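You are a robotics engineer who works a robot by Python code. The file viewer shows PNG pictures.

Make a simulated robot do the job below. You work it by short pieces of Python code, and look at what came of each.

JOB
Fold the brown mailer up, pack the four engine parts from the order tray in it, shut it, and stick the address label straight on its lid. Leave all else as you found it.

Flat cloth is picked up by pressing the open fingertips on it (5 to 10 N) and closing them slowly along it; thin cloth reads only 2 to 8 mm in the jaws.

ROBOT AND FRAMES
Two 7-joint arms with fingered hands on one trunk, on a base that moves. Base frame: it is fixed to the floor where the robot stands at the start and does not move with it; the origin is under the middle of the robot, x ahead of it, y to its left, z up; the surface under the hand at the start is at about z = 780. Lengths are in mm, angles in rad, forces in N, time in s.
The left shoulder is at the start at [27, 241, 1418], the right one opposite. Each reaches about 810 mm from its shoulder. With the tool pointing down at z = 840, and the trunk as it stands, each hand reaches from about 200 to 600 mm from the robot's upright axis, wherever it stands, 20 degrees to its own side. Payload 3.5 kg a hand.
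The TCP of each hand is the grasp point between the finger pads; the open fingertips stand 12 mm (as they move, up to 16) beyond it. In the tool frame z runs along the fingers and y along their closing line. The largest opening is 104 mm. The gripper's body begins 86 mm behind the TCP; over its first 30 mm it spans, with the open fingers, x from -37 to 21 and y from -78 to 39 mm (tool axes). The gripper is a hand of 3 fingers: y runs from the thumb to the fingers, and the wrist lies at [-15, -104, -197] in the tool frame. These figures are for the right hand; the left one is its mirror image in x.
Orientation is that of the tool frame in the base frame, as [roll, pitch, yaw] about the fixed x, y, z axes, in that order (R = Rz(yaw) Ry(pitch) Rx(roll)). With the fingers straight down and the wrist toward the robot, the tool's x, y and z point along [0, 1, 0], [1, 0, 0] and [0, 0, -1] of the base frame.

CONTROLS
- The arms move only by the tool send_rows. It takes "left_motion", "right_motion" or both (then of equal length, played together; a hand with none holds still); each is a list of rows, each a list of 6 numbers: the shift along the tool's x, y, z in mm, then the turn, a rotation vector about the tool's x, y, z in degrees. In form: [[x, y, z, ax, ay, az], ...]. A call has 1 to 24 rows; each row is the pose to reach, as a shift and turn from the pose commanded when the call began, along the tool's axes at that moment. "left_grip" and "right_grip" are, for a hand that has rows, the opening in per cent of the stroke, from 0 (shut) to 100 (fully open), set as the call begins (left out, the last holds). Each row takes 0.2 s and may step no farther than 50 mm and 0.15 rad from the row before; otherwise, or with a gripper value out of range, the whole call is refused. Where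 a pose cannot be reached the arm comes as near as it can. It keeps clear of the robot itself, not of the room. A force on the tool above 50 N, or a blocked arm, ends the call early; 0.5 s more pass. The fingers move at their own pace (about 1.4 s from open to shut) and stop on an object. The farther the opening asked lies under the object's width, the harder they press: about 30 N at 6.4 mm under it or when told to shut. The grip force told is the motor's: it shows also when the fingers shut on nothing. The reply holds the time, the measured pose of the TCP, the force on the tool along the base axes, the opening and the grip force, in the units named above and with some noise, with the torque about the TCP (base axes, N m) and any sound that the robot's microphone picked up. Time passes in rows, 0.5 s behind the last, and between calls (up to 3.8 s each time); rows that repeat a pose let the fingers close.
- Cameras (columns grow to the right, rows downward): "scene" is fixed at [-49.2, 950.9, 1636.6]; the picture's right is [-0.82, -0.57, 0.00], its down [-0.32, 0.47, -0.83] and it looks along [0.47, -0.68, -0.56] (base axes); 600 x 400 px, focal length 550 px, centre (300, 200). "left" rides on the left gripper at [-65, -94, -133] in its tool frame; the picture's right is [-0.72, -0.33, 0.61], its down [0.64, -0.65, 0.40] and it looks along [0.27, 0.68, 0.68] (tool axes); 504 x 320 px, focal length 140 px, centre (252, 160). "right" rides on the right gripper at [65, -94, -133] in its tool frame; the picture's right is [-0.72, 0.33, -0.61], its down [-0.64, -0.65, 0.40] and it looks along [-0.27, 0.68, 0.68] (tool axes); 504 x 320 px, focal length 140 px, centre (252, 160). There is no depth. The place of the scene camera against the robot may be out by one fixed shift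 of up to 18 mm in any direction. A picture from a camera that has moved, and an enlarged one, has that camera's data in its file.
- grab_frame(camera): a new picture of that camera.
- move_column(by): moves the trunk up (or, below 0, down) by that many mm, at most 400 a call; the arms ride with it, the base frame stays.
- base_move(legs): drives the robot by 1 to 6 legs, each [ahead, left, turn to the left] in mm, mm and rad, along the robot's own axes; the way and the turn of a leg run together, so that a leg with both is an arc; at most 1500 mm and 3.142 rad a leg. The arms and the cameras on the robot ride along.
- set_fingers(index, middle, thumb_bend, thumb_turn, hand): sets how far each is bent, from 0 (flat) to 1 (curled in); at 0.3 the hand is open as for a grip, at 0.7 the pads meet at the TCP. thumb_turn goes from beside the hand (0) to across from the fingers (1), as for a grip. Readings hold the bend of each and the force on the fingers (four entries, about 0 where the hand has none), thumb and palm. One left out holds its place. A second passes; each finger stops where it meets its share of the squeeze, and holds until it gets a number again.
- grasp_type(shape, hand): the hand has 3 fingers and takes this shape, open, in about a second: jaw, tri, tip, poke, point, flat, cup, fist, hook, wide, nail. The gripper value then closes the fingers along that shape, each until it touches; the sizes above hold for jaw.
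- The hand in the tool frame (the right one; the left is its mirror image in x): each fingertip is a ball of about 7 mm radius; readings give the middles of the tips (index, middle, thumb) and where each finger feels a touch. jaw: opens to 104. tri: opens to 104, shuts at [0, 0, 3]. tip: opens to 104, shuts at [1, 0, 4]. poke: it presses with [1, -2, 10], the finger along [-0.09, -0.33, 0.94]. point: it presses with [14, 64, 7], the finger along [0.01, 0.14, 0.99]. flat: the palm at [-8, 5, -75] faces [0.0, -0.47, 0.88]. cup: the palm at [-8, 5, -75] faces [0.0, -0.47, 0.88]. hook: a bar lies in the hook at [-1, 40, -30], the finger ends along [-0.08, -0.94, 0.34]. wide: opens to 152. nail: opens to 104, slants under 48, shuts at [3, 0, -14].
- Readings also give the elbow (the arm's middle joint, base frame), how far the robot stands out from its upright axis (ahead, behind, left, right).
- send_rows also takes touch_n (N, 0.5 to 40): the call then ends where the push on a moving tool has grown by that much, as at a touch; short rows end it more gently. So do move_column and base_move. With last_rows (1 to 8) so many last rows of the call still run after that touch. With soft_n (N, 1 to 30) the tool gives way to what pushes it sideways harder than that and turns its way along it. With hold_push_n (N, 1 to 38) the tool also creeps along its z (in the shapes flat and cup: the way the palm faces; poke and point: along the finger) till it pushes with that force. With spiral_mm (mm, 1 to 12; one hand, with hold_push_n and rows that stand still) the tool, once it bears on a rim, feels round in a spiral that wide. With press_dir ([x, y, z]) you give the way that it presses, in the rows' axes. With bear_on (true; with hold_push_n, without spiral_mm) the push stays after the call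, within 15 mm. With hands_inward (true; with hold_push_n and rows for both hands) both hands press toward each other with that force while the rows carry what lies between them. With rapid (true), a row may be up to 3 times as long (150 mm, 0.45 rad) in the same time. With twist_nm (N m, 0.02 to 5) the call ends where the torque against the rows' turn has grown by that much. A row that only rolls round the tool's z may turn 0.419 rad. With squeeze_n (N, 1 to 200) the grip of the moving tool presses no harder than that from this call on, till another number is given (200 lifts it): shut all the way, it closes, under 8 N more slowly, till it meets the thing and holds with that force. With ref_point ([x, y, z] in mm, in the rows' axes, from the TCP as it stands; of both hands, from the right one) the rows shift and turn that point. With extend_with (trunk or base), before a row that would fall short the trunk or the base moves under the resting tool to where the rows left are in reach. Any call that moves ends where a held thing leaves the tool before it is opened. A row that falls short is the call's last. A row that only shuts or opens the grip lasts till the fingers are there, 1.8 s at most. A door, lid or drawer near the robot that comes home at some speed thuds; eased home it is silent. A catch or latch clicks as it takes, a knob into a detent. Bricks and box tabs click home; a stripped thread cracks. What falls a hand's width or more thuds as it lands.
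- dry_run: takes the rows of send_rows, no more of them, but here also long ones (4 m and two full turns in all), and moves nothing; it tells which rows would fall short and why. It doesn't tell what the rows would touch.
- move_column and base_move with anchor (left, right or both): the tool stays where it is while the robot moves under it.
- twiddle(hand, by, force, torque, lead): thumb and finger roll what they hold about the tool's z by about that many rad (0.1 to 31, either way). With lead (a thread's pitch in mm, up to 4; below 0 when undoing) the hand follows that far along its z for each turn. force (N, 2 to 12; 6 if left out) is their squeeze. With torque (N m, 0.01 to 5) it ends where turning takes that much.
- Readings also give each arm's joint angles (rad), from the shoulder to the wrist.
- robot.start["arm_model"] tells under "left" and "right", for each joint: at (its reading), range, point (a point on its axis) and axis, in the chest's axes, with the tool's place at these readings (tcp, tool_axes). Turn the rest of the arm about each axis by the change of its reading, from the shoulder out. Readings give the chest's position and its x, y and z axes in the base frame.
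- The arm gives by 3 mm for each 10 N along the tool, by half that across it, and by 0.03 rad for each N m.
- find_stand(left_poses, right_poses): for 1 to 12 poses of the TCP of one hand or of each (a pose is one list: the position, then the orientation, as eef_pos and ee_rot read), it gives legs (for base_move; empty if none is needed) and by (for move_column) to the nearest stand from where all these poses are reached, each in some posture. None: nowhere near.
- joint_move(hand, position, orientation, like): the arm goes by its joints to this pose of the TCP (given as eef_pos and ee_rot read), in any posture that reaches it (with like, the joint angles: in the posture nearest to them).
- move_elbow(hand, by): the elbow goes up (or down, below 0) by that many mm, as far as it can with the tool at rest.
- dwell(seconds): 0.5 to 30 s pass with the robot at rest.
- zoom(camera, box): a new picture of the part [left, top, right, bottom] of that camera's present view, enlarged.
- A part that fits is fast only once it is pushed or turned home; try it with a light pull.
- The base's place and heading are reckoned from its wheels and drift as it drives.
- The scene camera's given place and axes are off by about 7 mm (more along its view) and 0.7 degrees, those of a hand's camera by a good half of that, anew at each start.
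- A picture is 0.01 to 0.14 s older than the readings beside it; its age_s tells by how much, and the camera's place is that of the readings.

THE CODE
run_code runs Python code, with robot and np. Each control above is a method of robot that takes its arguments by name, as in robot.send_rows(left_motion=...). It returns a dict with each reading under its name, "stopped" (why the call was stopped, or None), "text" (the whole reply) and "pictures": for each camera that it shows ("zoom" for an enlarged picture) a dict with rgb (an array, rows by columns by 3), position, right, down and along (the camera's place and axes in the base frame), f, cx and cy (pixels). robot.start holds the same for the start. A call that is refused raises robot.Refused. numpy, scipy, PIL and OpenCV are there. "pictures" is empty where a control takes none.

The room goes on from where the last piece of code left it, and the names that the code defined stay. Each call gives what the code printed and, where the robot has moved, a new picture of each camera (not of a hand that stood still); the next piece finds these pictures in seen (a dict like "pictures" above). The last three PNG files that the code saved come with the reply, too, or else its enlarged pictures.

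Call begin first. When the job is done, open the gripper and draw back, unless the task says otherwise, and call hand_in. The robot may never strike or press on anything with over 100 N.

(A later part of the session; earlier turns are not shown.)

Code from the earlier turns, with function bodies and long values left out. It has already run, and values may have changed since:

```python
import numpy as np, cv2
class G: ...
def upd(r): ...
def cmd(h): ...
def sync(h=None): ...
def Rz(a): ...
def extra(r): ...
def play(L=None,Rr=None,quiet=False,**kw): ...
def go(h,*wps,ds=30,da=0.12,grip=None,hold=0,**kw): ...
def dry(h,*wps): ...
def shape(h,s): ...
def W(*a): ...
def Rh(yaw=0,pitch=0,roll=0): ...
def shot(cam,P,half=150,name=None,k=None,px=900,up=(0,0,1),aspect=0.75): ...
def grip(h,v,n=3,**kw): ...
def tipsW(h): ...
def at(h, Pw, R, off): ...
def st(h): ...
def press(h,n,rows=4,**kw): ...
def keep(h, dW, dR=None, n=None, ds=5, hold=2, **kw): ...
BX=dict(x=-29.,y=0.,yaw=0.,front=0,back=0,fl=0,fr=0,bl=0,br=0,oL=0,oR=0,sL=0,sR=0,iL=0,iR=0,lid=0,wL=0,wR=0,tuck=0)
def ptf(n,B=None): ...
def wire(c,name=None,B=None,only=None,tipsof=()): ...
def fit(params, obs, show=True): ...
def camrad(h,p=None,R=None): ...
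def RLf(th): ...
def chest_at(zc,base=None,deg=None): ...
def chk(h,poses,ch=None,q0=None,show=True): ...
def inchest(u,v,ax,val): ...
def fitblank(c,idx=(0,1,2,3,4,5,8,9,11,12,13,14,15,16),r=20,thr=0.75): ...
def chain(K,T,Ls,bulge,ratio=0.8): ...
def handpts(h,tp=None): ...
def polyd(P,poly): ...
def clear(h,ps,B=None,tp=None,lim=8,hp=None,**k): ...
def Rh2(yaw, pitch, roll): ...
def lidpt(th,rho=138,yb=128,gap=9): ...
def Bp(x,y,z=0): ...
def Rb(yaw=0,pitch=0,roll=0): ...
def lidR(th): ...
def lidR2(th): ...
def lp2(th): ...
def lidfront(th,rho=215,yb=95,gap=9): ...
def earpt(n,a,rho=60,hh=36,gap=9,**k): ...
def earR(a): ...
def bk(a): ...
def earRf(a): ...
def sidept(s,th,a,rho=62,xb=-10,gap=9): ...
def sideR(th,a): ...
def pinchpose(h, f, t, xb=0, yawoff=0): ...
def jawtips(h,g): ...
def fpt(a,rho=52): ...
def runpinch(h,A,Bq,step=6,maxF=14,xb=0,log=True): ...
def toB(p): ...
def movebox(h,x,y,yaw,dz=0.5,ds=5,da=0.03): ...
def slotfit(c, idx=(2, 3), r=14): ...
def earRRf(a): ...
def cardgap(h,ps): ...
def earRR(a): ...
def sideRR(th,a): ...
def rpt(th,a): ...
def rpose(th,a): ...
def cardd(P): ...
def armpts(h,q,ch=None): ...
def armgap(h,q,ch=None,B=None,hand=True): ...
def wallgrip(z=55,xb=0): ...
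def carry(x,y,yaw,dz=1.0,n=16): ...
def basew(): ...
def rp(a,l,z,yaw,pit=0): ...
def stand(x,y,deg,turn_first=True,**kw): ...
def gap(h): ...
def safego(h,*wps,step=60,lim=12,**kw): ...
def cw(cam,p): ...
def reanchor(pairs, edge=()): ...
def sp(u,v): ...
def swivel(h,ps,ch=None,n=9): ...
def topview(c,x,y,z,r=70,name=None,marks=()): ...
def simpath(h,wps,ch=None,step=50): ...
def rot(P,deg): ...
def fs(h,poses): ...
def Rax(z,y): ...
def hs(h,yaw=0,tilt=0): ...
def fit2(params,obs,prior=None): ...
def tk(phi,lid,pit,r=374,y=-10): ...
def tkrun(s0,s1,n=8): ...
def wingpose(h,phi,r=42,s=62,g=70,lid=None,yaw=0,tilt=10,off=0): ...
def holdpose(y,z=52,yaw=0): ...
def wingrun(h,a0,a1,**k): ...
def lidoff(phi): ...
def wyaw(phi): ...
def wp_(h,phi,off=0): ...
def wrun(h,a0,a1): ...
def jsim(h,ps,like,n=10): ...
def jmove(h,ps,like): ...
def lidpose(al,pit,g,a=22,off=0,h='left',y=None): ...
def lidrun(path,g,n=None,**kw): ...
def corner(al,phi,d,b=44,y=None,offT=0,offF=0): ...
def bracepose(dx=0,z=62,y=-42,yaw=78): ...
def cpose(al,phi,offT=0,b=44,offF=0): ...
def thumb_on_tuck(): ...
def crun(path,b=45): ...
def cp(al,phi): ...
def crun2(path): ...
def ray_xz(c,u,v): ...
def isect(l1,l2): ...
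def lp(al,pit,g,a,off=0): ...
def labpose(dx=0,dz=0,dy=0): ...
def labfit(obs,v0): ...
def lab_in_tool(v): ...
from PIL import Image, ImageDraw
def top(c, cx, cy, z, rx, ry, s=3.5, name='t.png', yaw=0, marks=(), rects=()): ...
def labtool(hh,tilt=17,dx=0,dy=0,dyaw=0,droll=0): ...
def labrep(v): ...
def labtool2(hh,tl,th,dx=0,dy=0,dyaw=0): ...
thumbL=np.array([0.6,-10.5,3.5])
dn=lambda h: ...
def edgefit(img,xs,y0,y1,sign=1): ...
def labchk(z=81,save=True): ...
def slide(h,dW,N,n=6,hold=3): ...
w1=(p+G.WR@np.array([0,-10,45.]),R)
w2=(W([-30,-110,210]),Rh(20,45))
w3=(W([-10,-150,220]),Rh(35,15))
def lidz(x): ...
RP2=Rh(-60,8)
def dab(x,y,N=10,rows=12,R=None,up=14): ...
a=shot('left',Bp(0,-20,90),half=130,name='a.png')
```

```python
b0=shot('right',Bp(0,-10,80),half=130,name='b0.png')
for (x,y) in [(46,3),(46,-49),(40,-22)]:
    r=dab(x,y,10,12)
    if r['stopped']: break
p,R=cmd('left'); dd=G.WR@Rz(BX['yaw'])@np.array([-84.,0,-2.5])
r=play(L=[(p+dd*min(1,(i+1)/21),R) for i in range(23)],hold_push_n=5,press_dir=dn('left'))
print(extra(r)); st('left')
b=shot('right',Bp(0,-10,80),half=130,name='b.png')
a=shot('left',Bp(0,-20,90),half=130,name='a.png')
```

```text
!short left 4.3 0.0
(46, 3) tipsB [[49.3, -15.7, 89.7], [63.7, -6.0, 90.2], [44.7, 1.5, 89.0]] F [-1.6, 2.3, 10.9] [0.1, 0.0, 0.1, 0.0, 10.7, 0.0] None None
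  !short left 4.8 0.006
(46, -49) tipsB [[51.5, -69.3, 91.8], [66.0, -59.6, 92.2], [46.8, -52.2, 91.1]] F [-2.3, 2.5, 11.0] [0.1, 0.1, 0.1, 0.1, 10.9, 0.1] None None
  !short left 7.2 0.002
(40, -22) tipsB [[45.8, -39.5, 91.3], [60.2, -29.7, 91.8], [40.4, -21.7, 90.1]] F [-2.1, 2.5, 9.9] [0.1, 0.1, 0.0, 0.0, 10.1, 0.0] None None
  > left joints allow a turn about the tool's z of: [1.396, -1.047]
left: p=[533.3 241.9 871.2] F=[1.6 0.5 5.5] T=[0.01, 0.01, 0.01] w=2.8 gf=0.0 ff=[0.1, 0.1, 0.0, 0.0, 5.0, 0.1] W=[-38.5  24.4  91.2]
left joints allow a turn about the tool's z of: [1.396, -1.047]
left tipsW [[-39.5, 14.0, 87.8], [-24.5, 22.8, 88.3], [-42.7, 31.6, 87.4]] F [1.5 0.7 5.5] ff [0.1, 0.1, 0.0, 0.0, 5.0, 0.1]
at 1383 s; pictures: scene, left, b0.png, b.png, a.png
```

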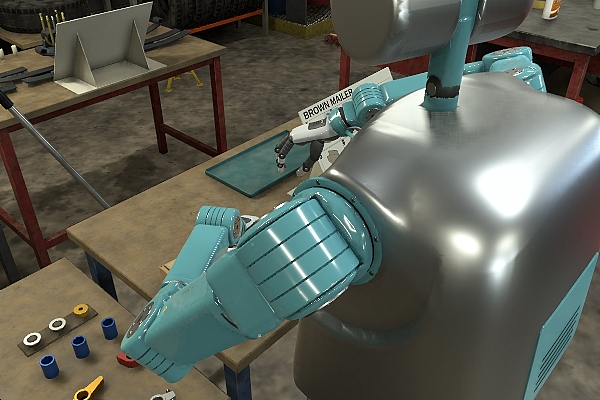

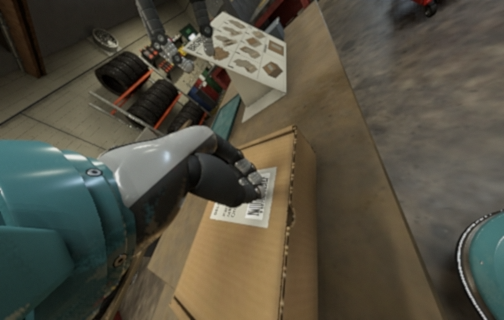

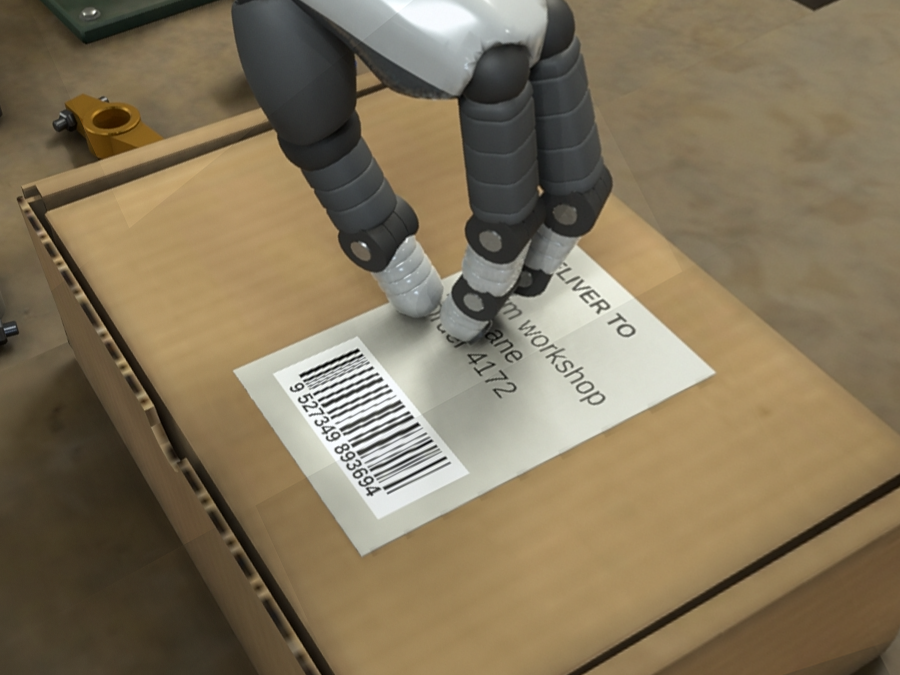

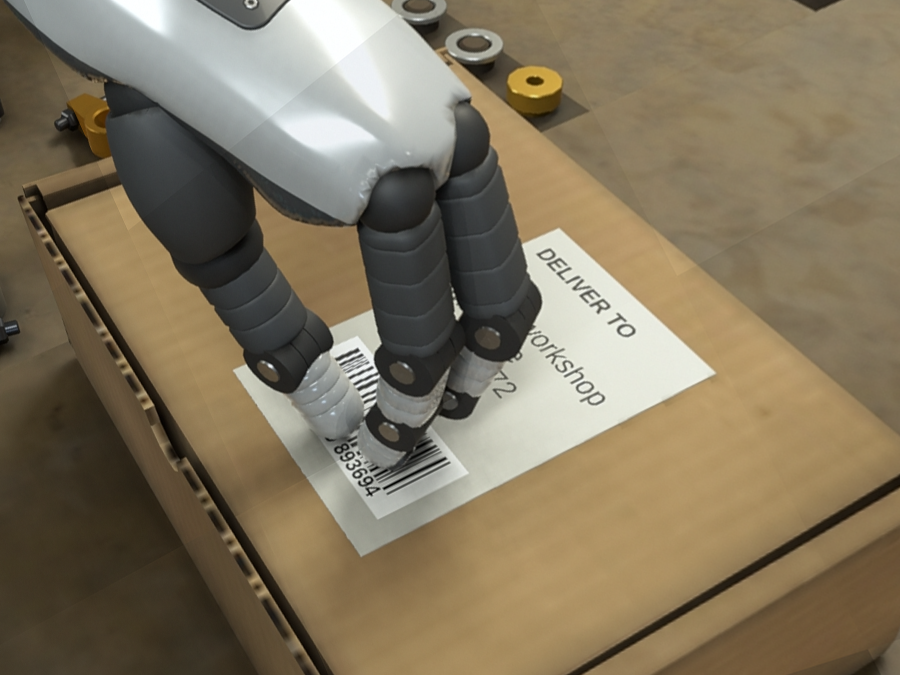

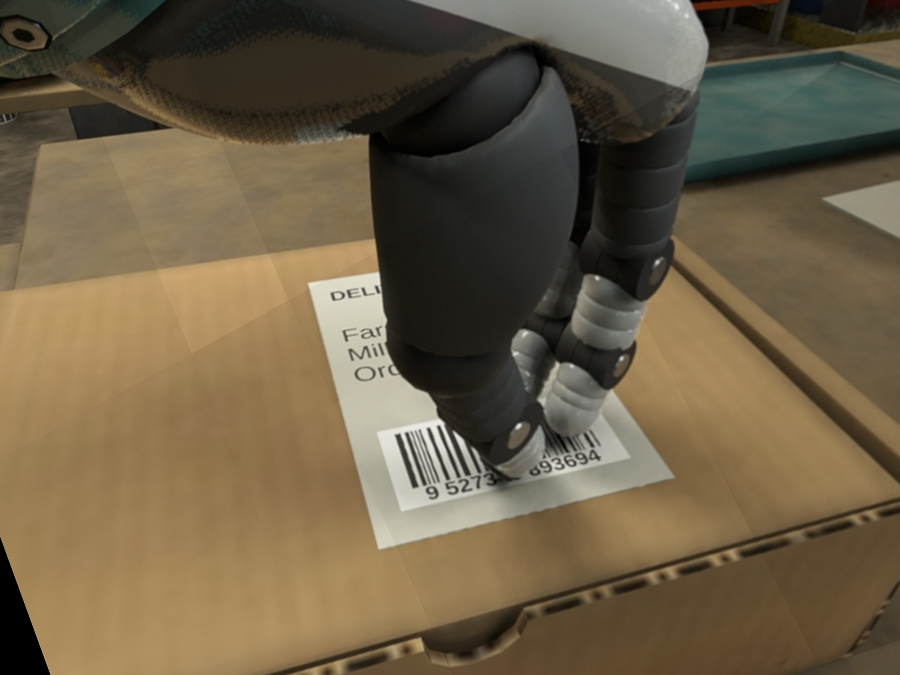

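```python
r=keep('left',[0,0,30],ds=8,hold=1)
r=grip('left',80,n=6,quiet=True)
tp=np.array(G.S['left_fingertips']); print(tp)
fo=(tp[0]+tp[1])/2
R3=Rh(-55,-6)
P=Bp(-12,-22,0); P[2]=lidz(-12)+7
a1=at('left',P+[0,0,25],R3,fo); a2=at('left',P+[0,0,4],R3,fo)
dry('left',a1,a2)
r=go('left',a1,hold=1,quiet=True); r=go('left',a2,ds=5,touch_n=3,quiet=True)
r=press('left',4,rows=10,press_dir=dn('left'),quiet=True); st('left')
b0=shot('right',Bp(0,-10,80),half=130,name='b0.png')
for k in range(2):
    p,R=cmd('left'); dd=G.WR@Rz(BX['yaw'])@np.array([12.,0,0.4])
    r=play(L=[(p+dd*(i+1)/8,R) for i in range(8)],hold_push_n=4,press_dir=dn('left'),quiet=True); st('left')
b=shot('right',Bp(0,-10,80),half=130,name='b.png')
```

```text
[[ -5.6  49.5   4.3]
 [ 11.1  49.3   3.6]
 [ -0.7 -50.7   2.7]]
every row is in reach
left fingertips at the last pose, as now bent (base frame): [[551.0, 241.0, 870.0], [566.0, 249.0, 870.0], [511.0, 331.0, 881.0]]
left tipsW [[-17.9, 22.7, 87.0], [-5.6, 33.6, 87.7], [-71.4, 106.8, 98.6]] F [-1.7  0.7  4.4] ff [0.0, 4.0, 0.0, 0.0, 0.1, 0.0]
left tipsW [[-8.6, 23.4, 87.0], [3.8, 34.3, 87.7], [-61.8, 107.7, 98.4]] F [-2.1  0.3  5.2] ff [0.0, 4.8, 0.1, 0.1, 0.0, 0.1]
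left tipsW [[3.7, 22.7, 87.4], [17.1, 32.5, 87.9], [-49.6, 107.0, 99.0]] F [-1.6  0.5  3.8] ff [0.1, 3.6, 0.0, 0.0, 0.0, 0.1]
at 1395 s; pictures: scene, left, b0.png, b.png
```

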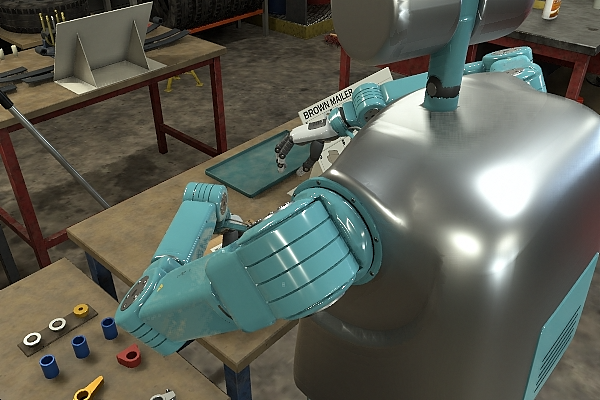

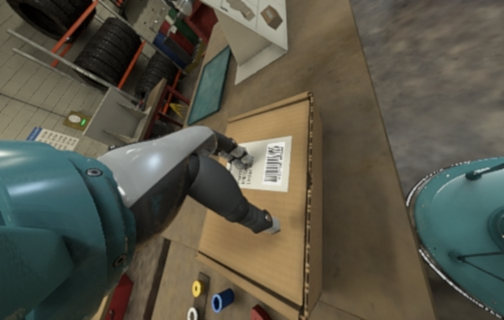

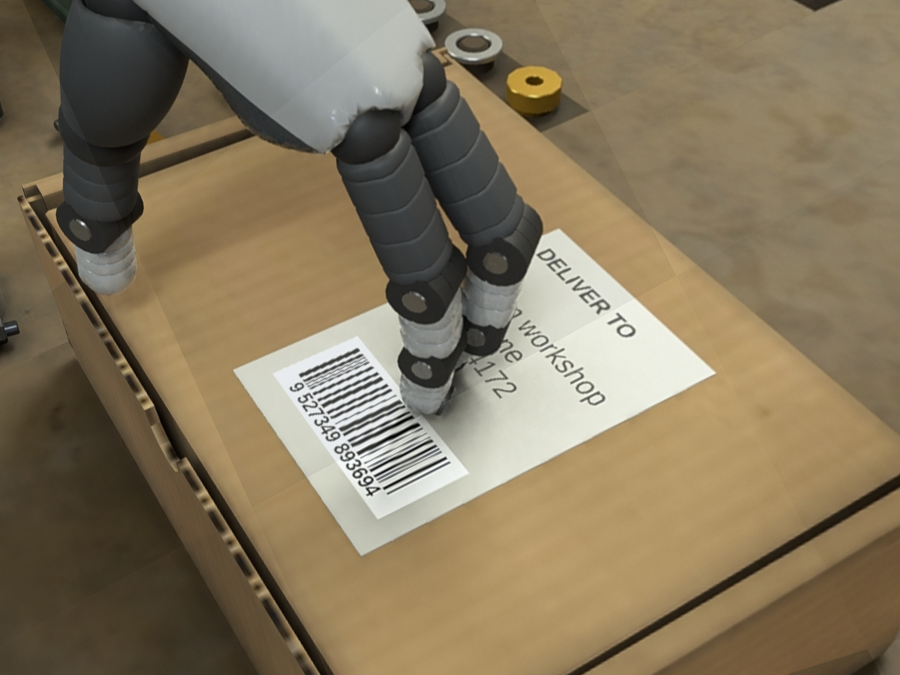

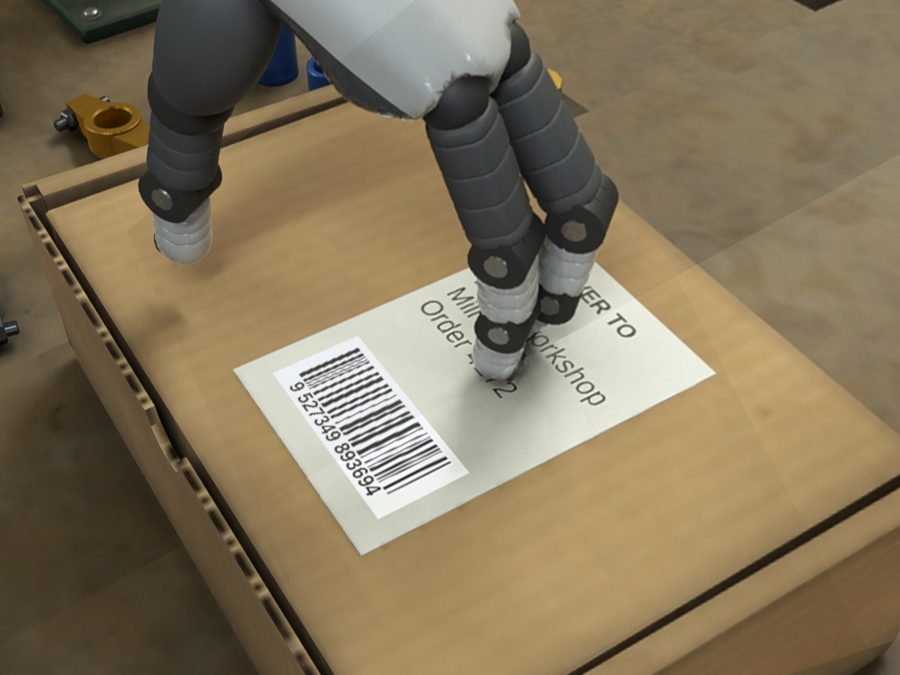

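```python
r=keep('left',[0,0,50],ds=10,hold=1)
r=shape('left','flat'); sync()
r=go('left',cmd('left'),hold=4,quiet=True)
tp=np.array(G.S['left_fingertips']); print(tp, G.S['left_bend'])
fo=(tp[0]+tp[1])/2
R3=Rh(-45,-5)
P=Bp(20,-30,0); P[2]=lidz(20)+7
a1=at('left',P+[0,0,25],R3,fo); a2=at('left',P+[0,0,4],R3,fo)
dry('left',a1,a2); simpath('left',[a1,a2]); print(camrad('left',*a2))
b=shot('right',Bp(0,30,120),half=200,name='b.png')
```

```text
left flat [[-11.9, 93.8, -22.6], [10.9, 103.6, -16.7], [-46.5, 53.1, -46.5]] [0.02, 0.02, 0.33, 0.08] 
[[-12.1  95.8 -25. ]
 [ 11.1 106.  -19.4]
 [-40.6  56.9 -46.4]] [0.0, 0.0, 0.7, 0.0]
every row is in reach
left fingertips at the last pose, as now bent (base frame): [[576.0, 229.0, 876.0], [600.0, 235.0, 870.0], [531.0, 242.0, 901.0]]
[-36.  79. 122.] e 0 0.0 (306, 201) elb [-236.  385.  310.] [ 0.8  0.3 -1.1  1.6  0.7 -1.2  0.2] {}
[-54.  93.  99.] e 0 0.0 (325, 183) elb [-256.  401.  295.] [ 0.8  0.3 -1.1  1.6  0.6 -1.1  0.3] {}
[-54.  93.  78.] e 0 0.0 (324, 162) elb [-261.  398.  290.] [ 0.7  0.3 -1.1  1.6  0.6 -1.1  0.3] {'mid3-lid': 1.3, 'idx3-lid': 8.5}
(338, 398)
at 1399 s; pictures: scene, left, b.png
```

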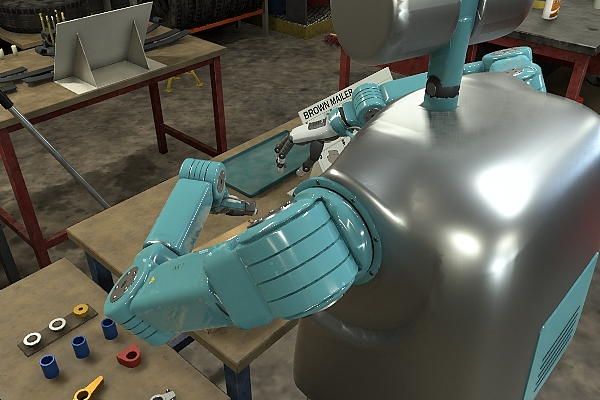

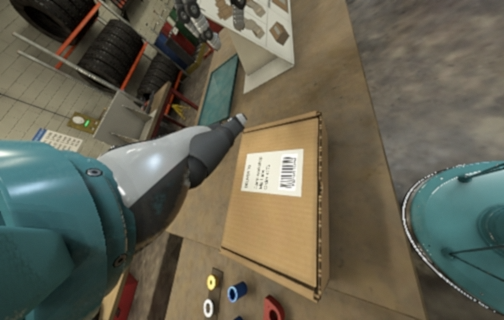

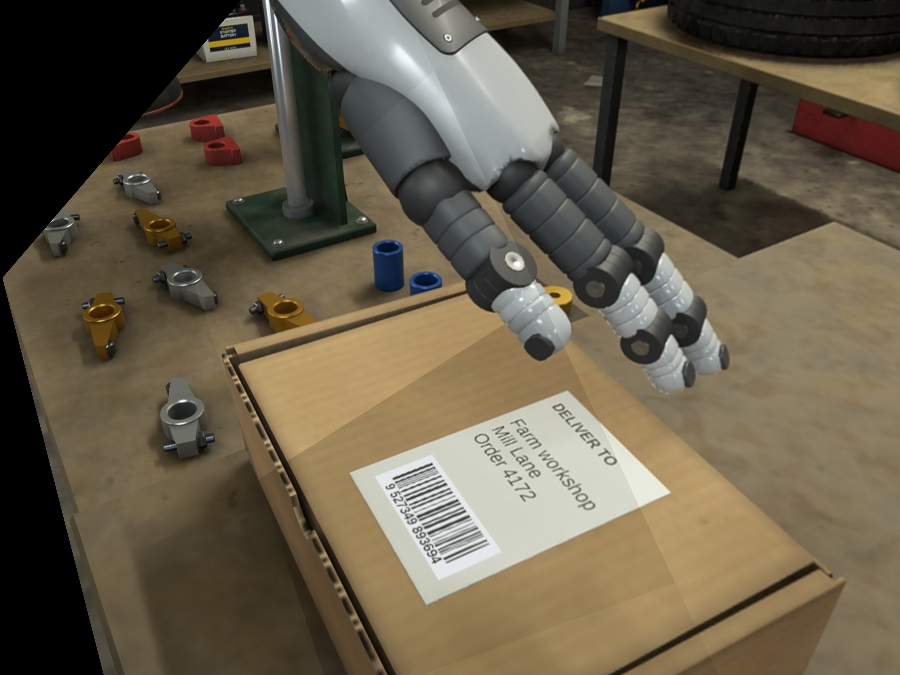

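```python
fo=tp[1]
P=Bp(25,-25,0); P[2]=lidz(25)+7
a1=at('left',P+[0,0,25],R3,fo); a2=at('left',P+[0,0,4],R3,fo)
r=go('left',a1,hold=1,quiet=True); r=go('left',a2,ds=5,touch_n=3,quiet=True); st('left')
r=press('left',3,rows=12,press_dir=dn('left'),quiet=True); st('left')
b0=shot('right',Bp(0,-10,80),half=130,name='b0.png')
for k in range(3):
    p,R=cmd('left'); dd=G.WR@Rz(BX['yaw'])@np.array([-7.,0,-0.2])
    r=play(L=[(p+dd*(i+1)/5,R) for i in range(5)],hold_push_n=3,press_dir=dn('left'),quiet=True); st('left')
b=shot('right',Bp(0,-10,80),half=130,name='b.png')
```

```text
left tipsW [[-0.6, 15.1, 98.3], [22.7, 24.6, 91.7], [-46.7, 21.2, 123.1]] F [ 0.8 -0.4  0.2] ff [0.0, 0.0, 0.0, 0.0, 0.0, 0.0]
left tipsW [[-0.6, 16.2, 91.0], [23.0, 25.5, 85.3], [-47.0, 22.5, 115.4]] F [-0.2 -0.2  1.9] ff [0.0, 2.6, 0.1, 0.0, 0.0, 0.1]
left tipsW [[-7.1, 17.4, 89.0], [17.0, 26.6, 84.2], [-53.5, 23.5, 113.4]] F [1.7 0.6 2.8] ff [0.1, 3.7, 0.1, 0.0, 0.0, 0.0]
left tipsW [[-14.3, 17.4, 91.0], [9.1, 27.6, 84.3], [-60.7, 23.5, 115.4]] F [1.4 0.4 2.9] ff [0.0, 3.7, 0.1, 0.1, 0.0, 0.0]
left tipsW [[-20.3, 17.9, 91.7], [1.8, 27.0, 84.8], [-66.6, 24.0, 116.2]] F [1.1 0.5 2.3] ff [0.0, 2.7, 0.0, 0.1, 0.0, 0.0]
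at 1408 s; pictures: scene, left, b0.png, b.png
```

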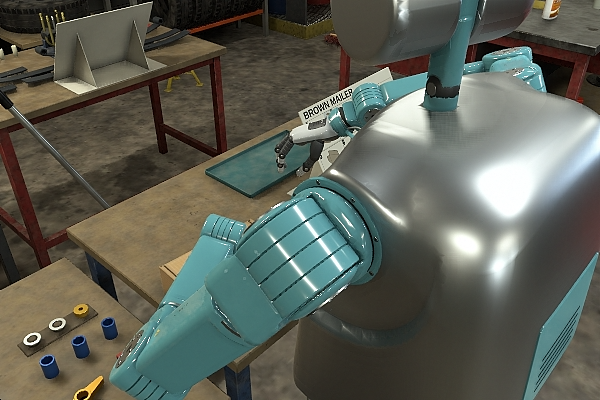

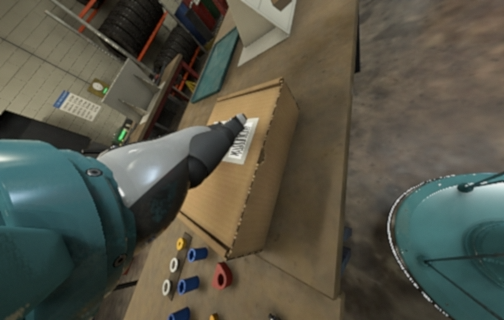

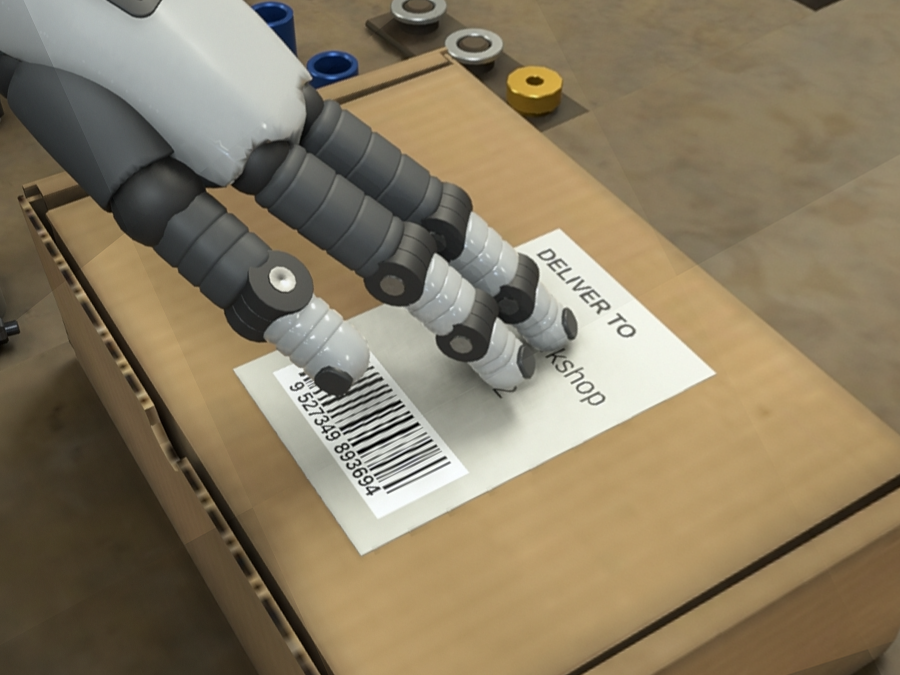

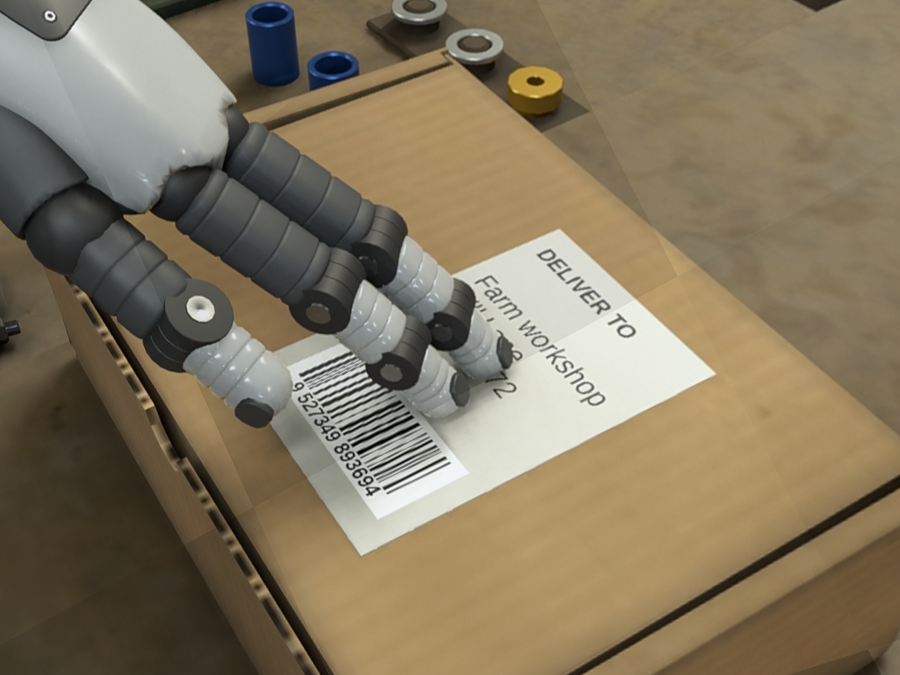

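```python
for y in (6,-50):
    r=keep('left',[0,0,22],ds=8,hold=1,quiet=True)
    P=Bp(48,y,0); P[2]=lidz(48)+7
    a1=at('left',P+[0,0,18],R3,fo); a2=at('left',P+[0,0,1],R3,fo)
    r=go('left',a1,ds=20,hold=1,quiet=True); r=go('left',a2,ds=5,touch_n=3,quiet=True)
    r=press('left',5,rows=8,press_dir=dn('left'),quiet=True); st('left')
    p,R=cmd('left'); dd=G.WR@Rz(BX['yaw'])@np.array([-96.,0,-3])
    r=play(L=[(p+dd*min(1,(i+1)/22),R) for i in range(24)],hold_push_n=5,press_dir=dn('left'),quiet=True); st('left'); print(r['stopped'],r.get('heard'))
r=keep('left',[0,0,70],ds=12,hold=2,quiet=True)
b=shot('right',Bp(0,-10,80),half=130,name='b.png')
```

```text
left tipsW [[25.9, 43.1, 90.2], [50.0, 51.9, 84.0], [-20.7, 49.6, 114.1]] F [0.5 0.6 3.2] ff [0.1, 3.5, 0.0, 0.1, 0.0, 0.0]
left tipsW [[-69.8, 50.4, 89.4], [-45.6, 59.1, 83.2], [-116.4, 56.8, 113.2]] F [1.1 0.2 4.3] ff [0.1, 4.6, 0.1, 0.0, 0.0, 0.1]
None None
left tipsW [[21.1, -11.1, 90.3], [44.8, -2.5, 84.8], [-25.4, -4.6, 114.5]] F [-0.7  1.6  3.5] ff [0.1, 3.8, 0.1, 0.0, 0.0, 0.0]
left tipsW [[-74.1, -4.7, 89.6], [-51.1, 4.4, 84.3], [-120.7, 1.7, 113.5]] F [ 2.  -0.1  4.9] ff [0.0, 3.9, 0.1, 0.0, 0.0, 0.0]
None None
at 1433 s; pictures: scene, left, b.png
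```

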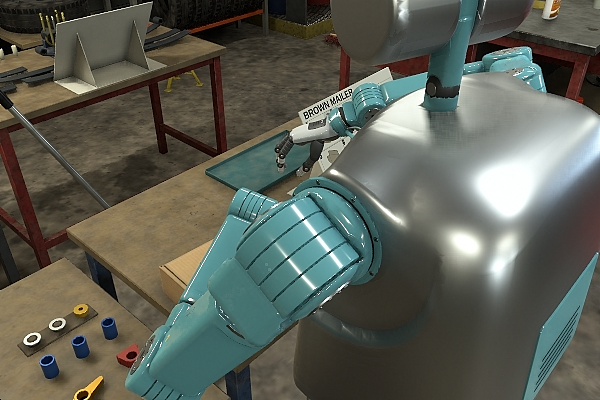

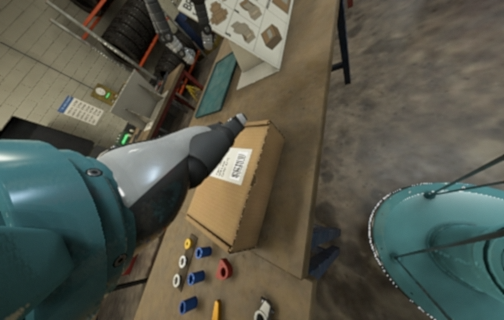

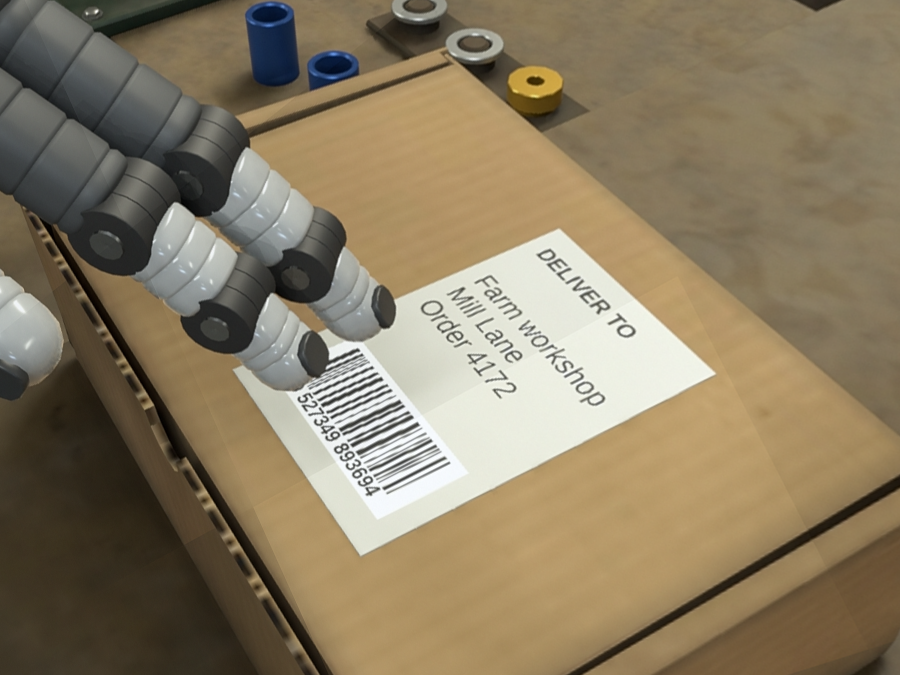

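```python
r=safego('left',(W([-40,170,230]),Rh(-35,0)))
r=shape('left','jaw'); r=shape('right','jaw'); sync()
r=play(L=[cmd('left')]*4,Rr=[cmd('right')]*4,left_grip=100,right_grip=100,quiet=True)
r=safego('left',(W([10,200,235]),Rh(-35,0)))
st('left'); st('right')
a=shot('left',Bp(0,0,80),half=170,name='a.png')
top(a,*Bp(0,0,0)[:2],80,100,140,s=4,name='t.png',yaw=BX['yaw'],rects=[])
b=shot('right',Bp(0,0,60),half=190,name='b.png')
```

```text
!short left 4.6 0.007
gap (422, 300) left q [0.75, 0.49, -0.79, 2.03, 0.66, -1.46, 0.4] elbowW [-263.4  453.3  312.8] wristW [-118.2  242.8  426.7]
left jaw [[-5.6, 58.8, 2.0], [9.4, 62.3, 4.5], [-9.5, -52.1, 3.9]] [0.29, 0.28, 0.33, 0.9] 
right jaw [[6.5, 55.5, 4.3], [-11.1, 51.3, 4.6], [-0.3, -45.3, 3.7]] [0.33, 0.36, 0.41, 0.99] 
gap (470, 307) left q [0.81, 0.5, -0.74, 1.85, 0.75, -1.38, 0.25] elbowW [-251.3  458.3  328.1] wristW [-69.8 271.5 430.5]
left tipsW [[53.4, 160.1, 230.7], [63.4, 172.8, 229.4], [-39.8, 233.3, 231.3]] F [ 0.8 -0.1  1.1] ff [0.0, 0.1, 0.1, 0.0, 0.0, 0.1]
right tipsW [[34.2, -112.0, 232.7], [44.1, -126.1, 232.0], [-56.9, -183.2, 204.2]] F [-0.1  0.6 -0.7] ff [0.1, 0.0, 0.0, 0.0, 0.0, 0.1]
at 1440 s; pictures: scene, right, left, a.png, t.png, b.png
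```

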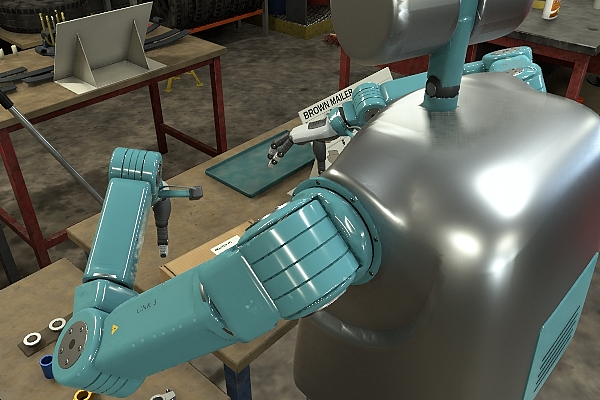

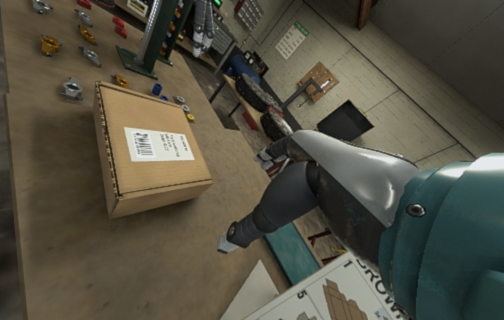

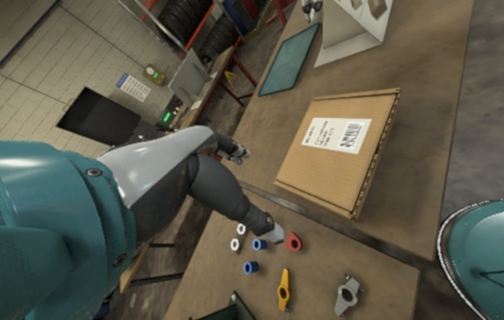

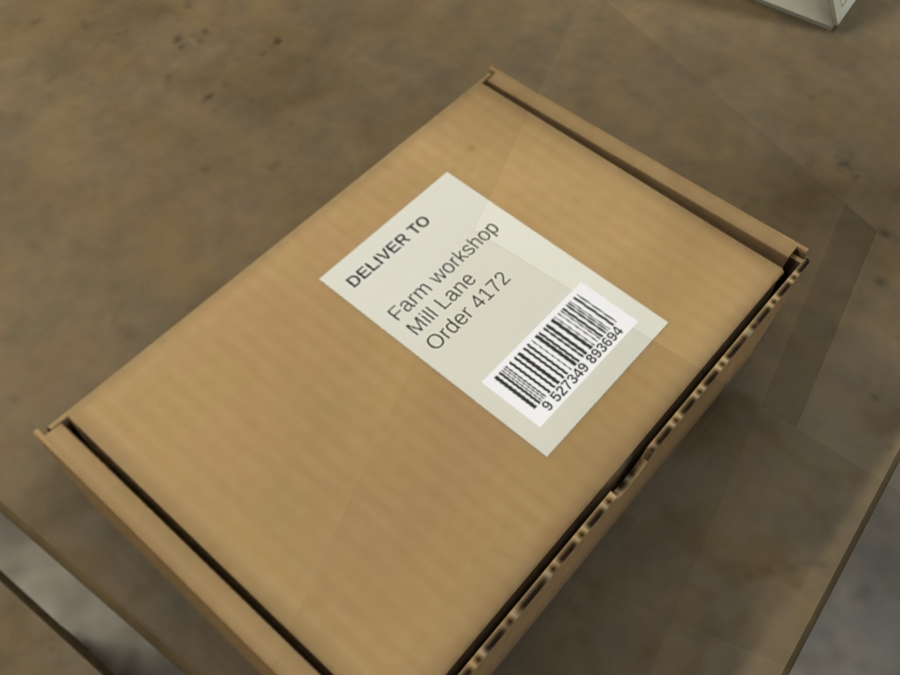

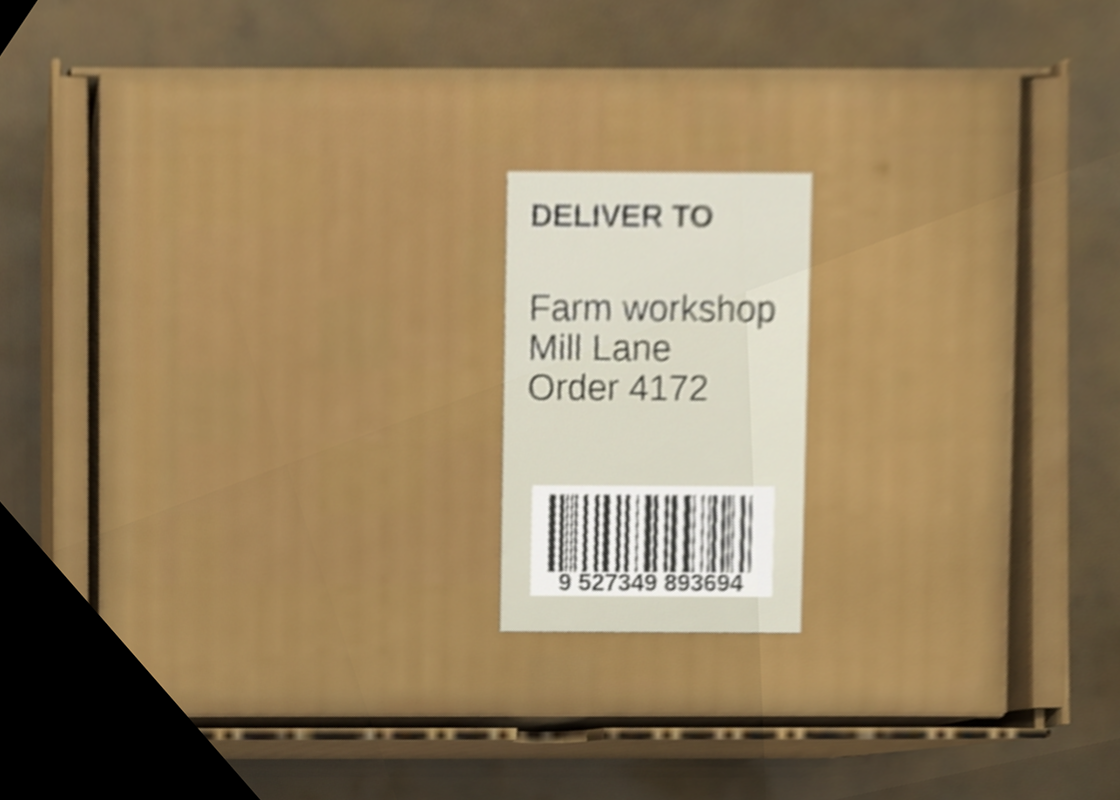

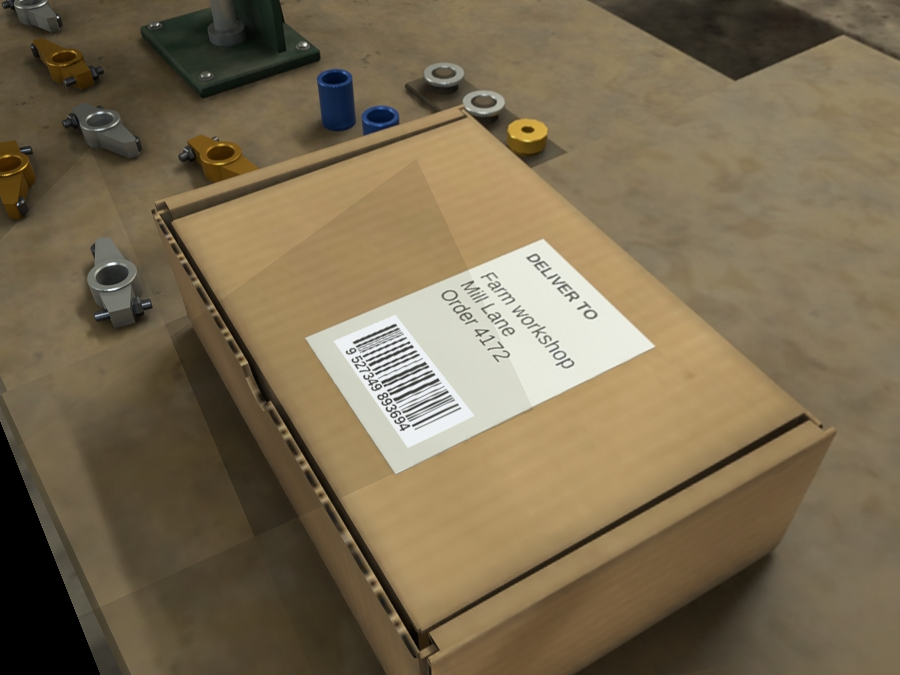

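```python
r=robot.move_column(by=130); upd(r); sync(); print(r['stopped']); st('left'); st('right')
if not r['stopped'] and min(tipsW('right')[:,2].min(),tipsW('left')[:,2].min())>310:
    r=robot.base_move(legs=[[-41,-372,0]]); upd(r); sync(); print(r['stopped'],r.get('heard'),G.S['robot x, y, heading'])
s=robot.grab_frame(camera='scene')['pictures']['scene']['rgb']
s0=robot.start['pictures']['scene']['rgb']
Image.fromarray(np.vstack([s0,s])).resize((1050,1400),Image.LANCZOS).save('cmp.png')
```

```text
None
left tipsW [[54.0, 159.7, 360.6], [64.0, 172.3, 359.3], [-39.2, 232.9, 361.2]] F [-0.5 -0.3  0.6] ff [0.0, 0.1, 0.0, 0.0, 0.0, 0.0]
right tipsW [[34.7, -110.7, 361.3], [44.6, -124.8, 360.6], [-56.5, -181.9, 333.0]] F [1.3 0.8 0.2] ff [0.0, 0.0, 0.0, 0.0, 0.1, 0.0]
None None [0.8, 8.7, -0.12]
at 1445 s; pictures: scene, right, left, cmp.png
```

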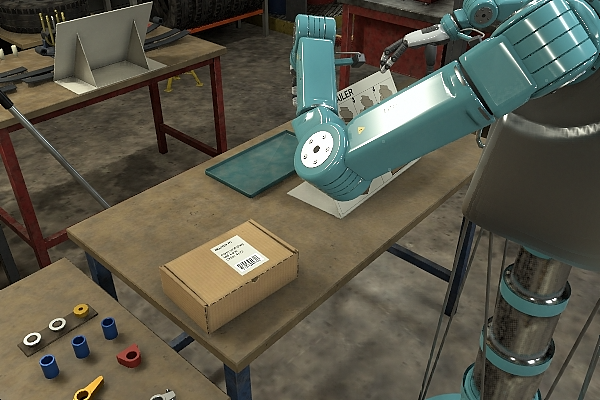

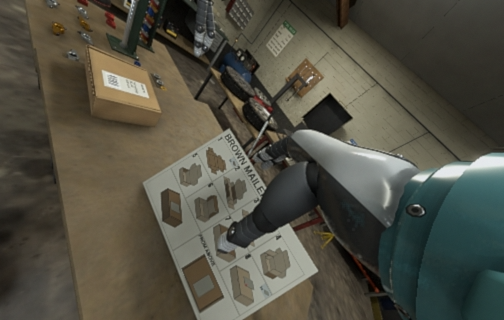

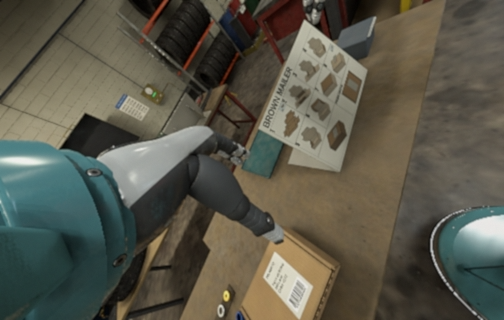

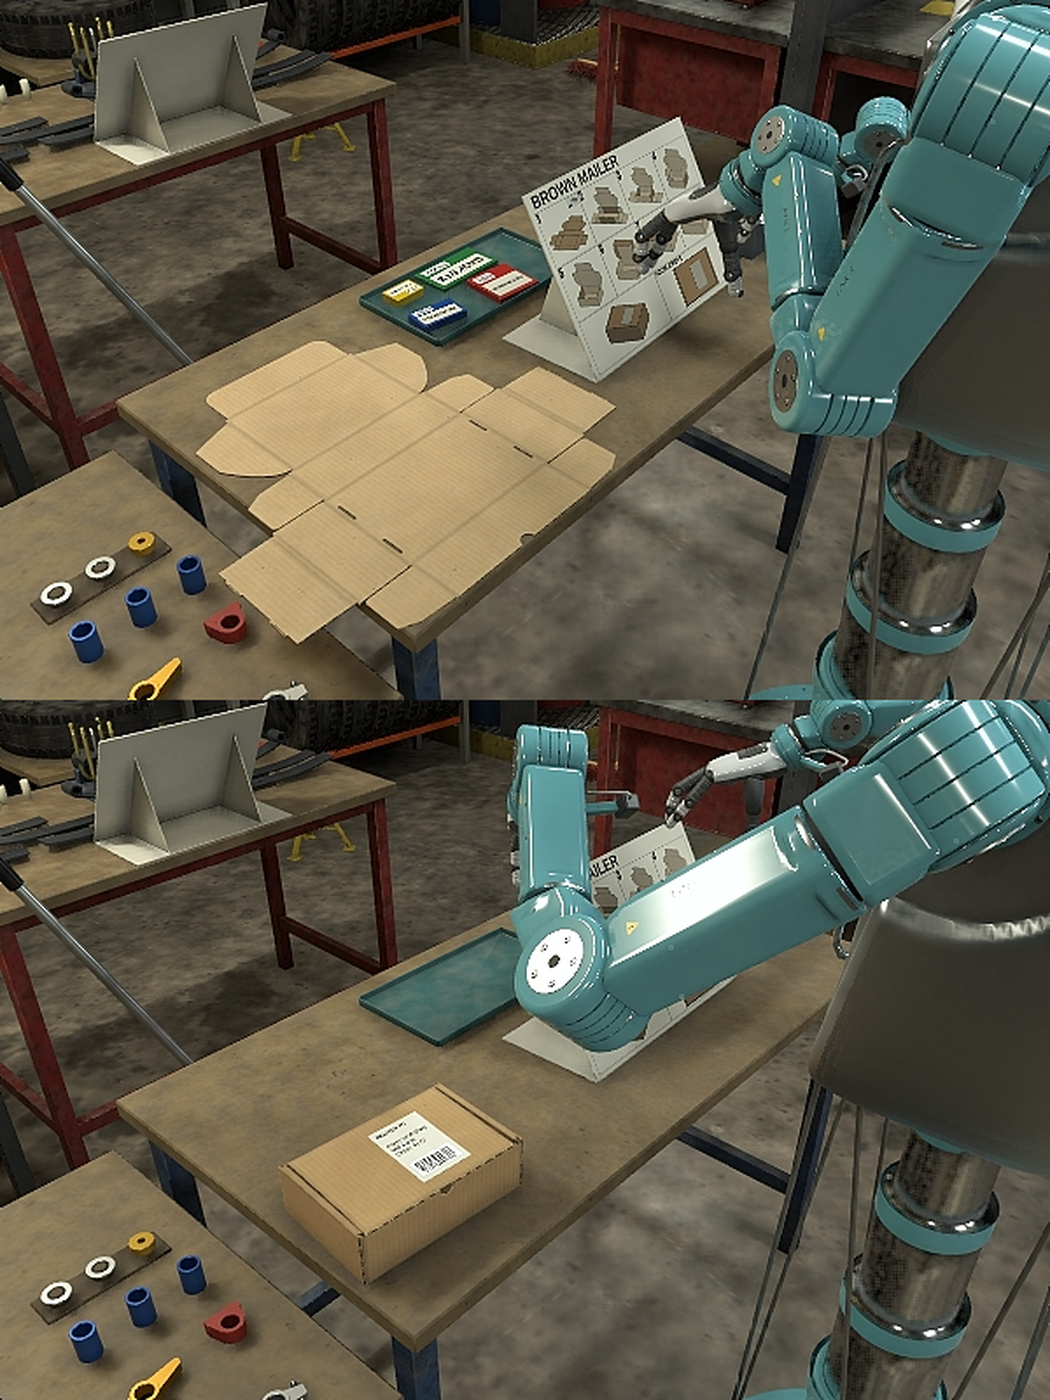

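```python
r=robot.dwell(seconds=10); print(r.get('heard'))
z1=robot.zoom(camera='scene',box=[145,210,315,345])['pictures']['zoom']['rgb']; Image.fromarray(z1).save('z1.png')
z2=robot.zoom(camera='right',box=[135,125,325,318])['pictures']['zoom']['rgb']; Image.fromarray(z2).save('z2.png')
z3=robot.zoom(camera='left',box=[235,0,395,180])['pictures']['zoom']['rgb']; Image.fromarray(z3).save('z3.png')
```

```text
None
at 1455 s; pictures: scene, z1.png, z2.png, z3.png
```

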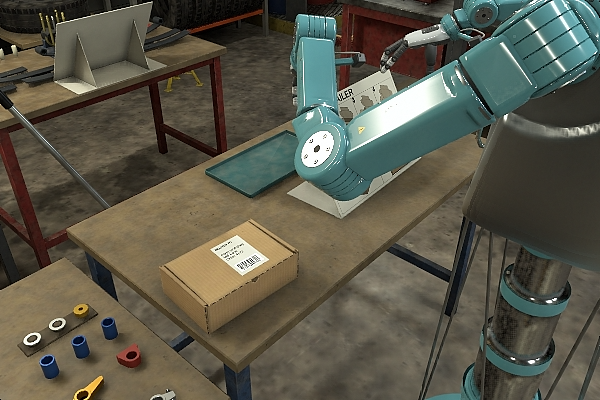

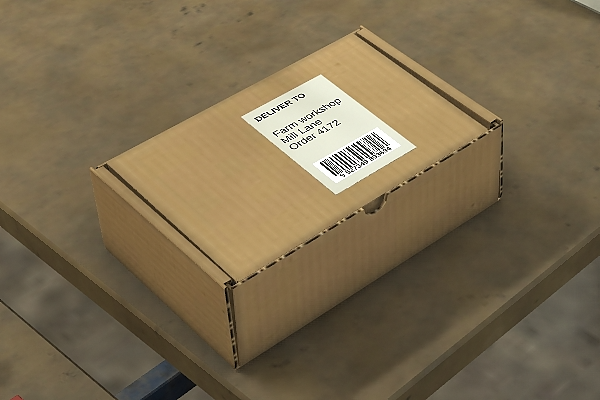

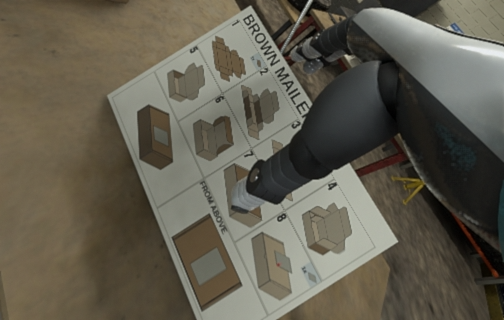

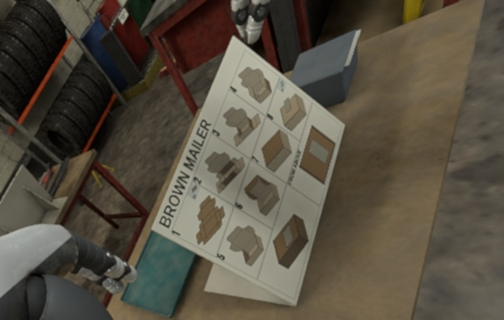

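Request:
hand_in()

```text
Handed in.
```

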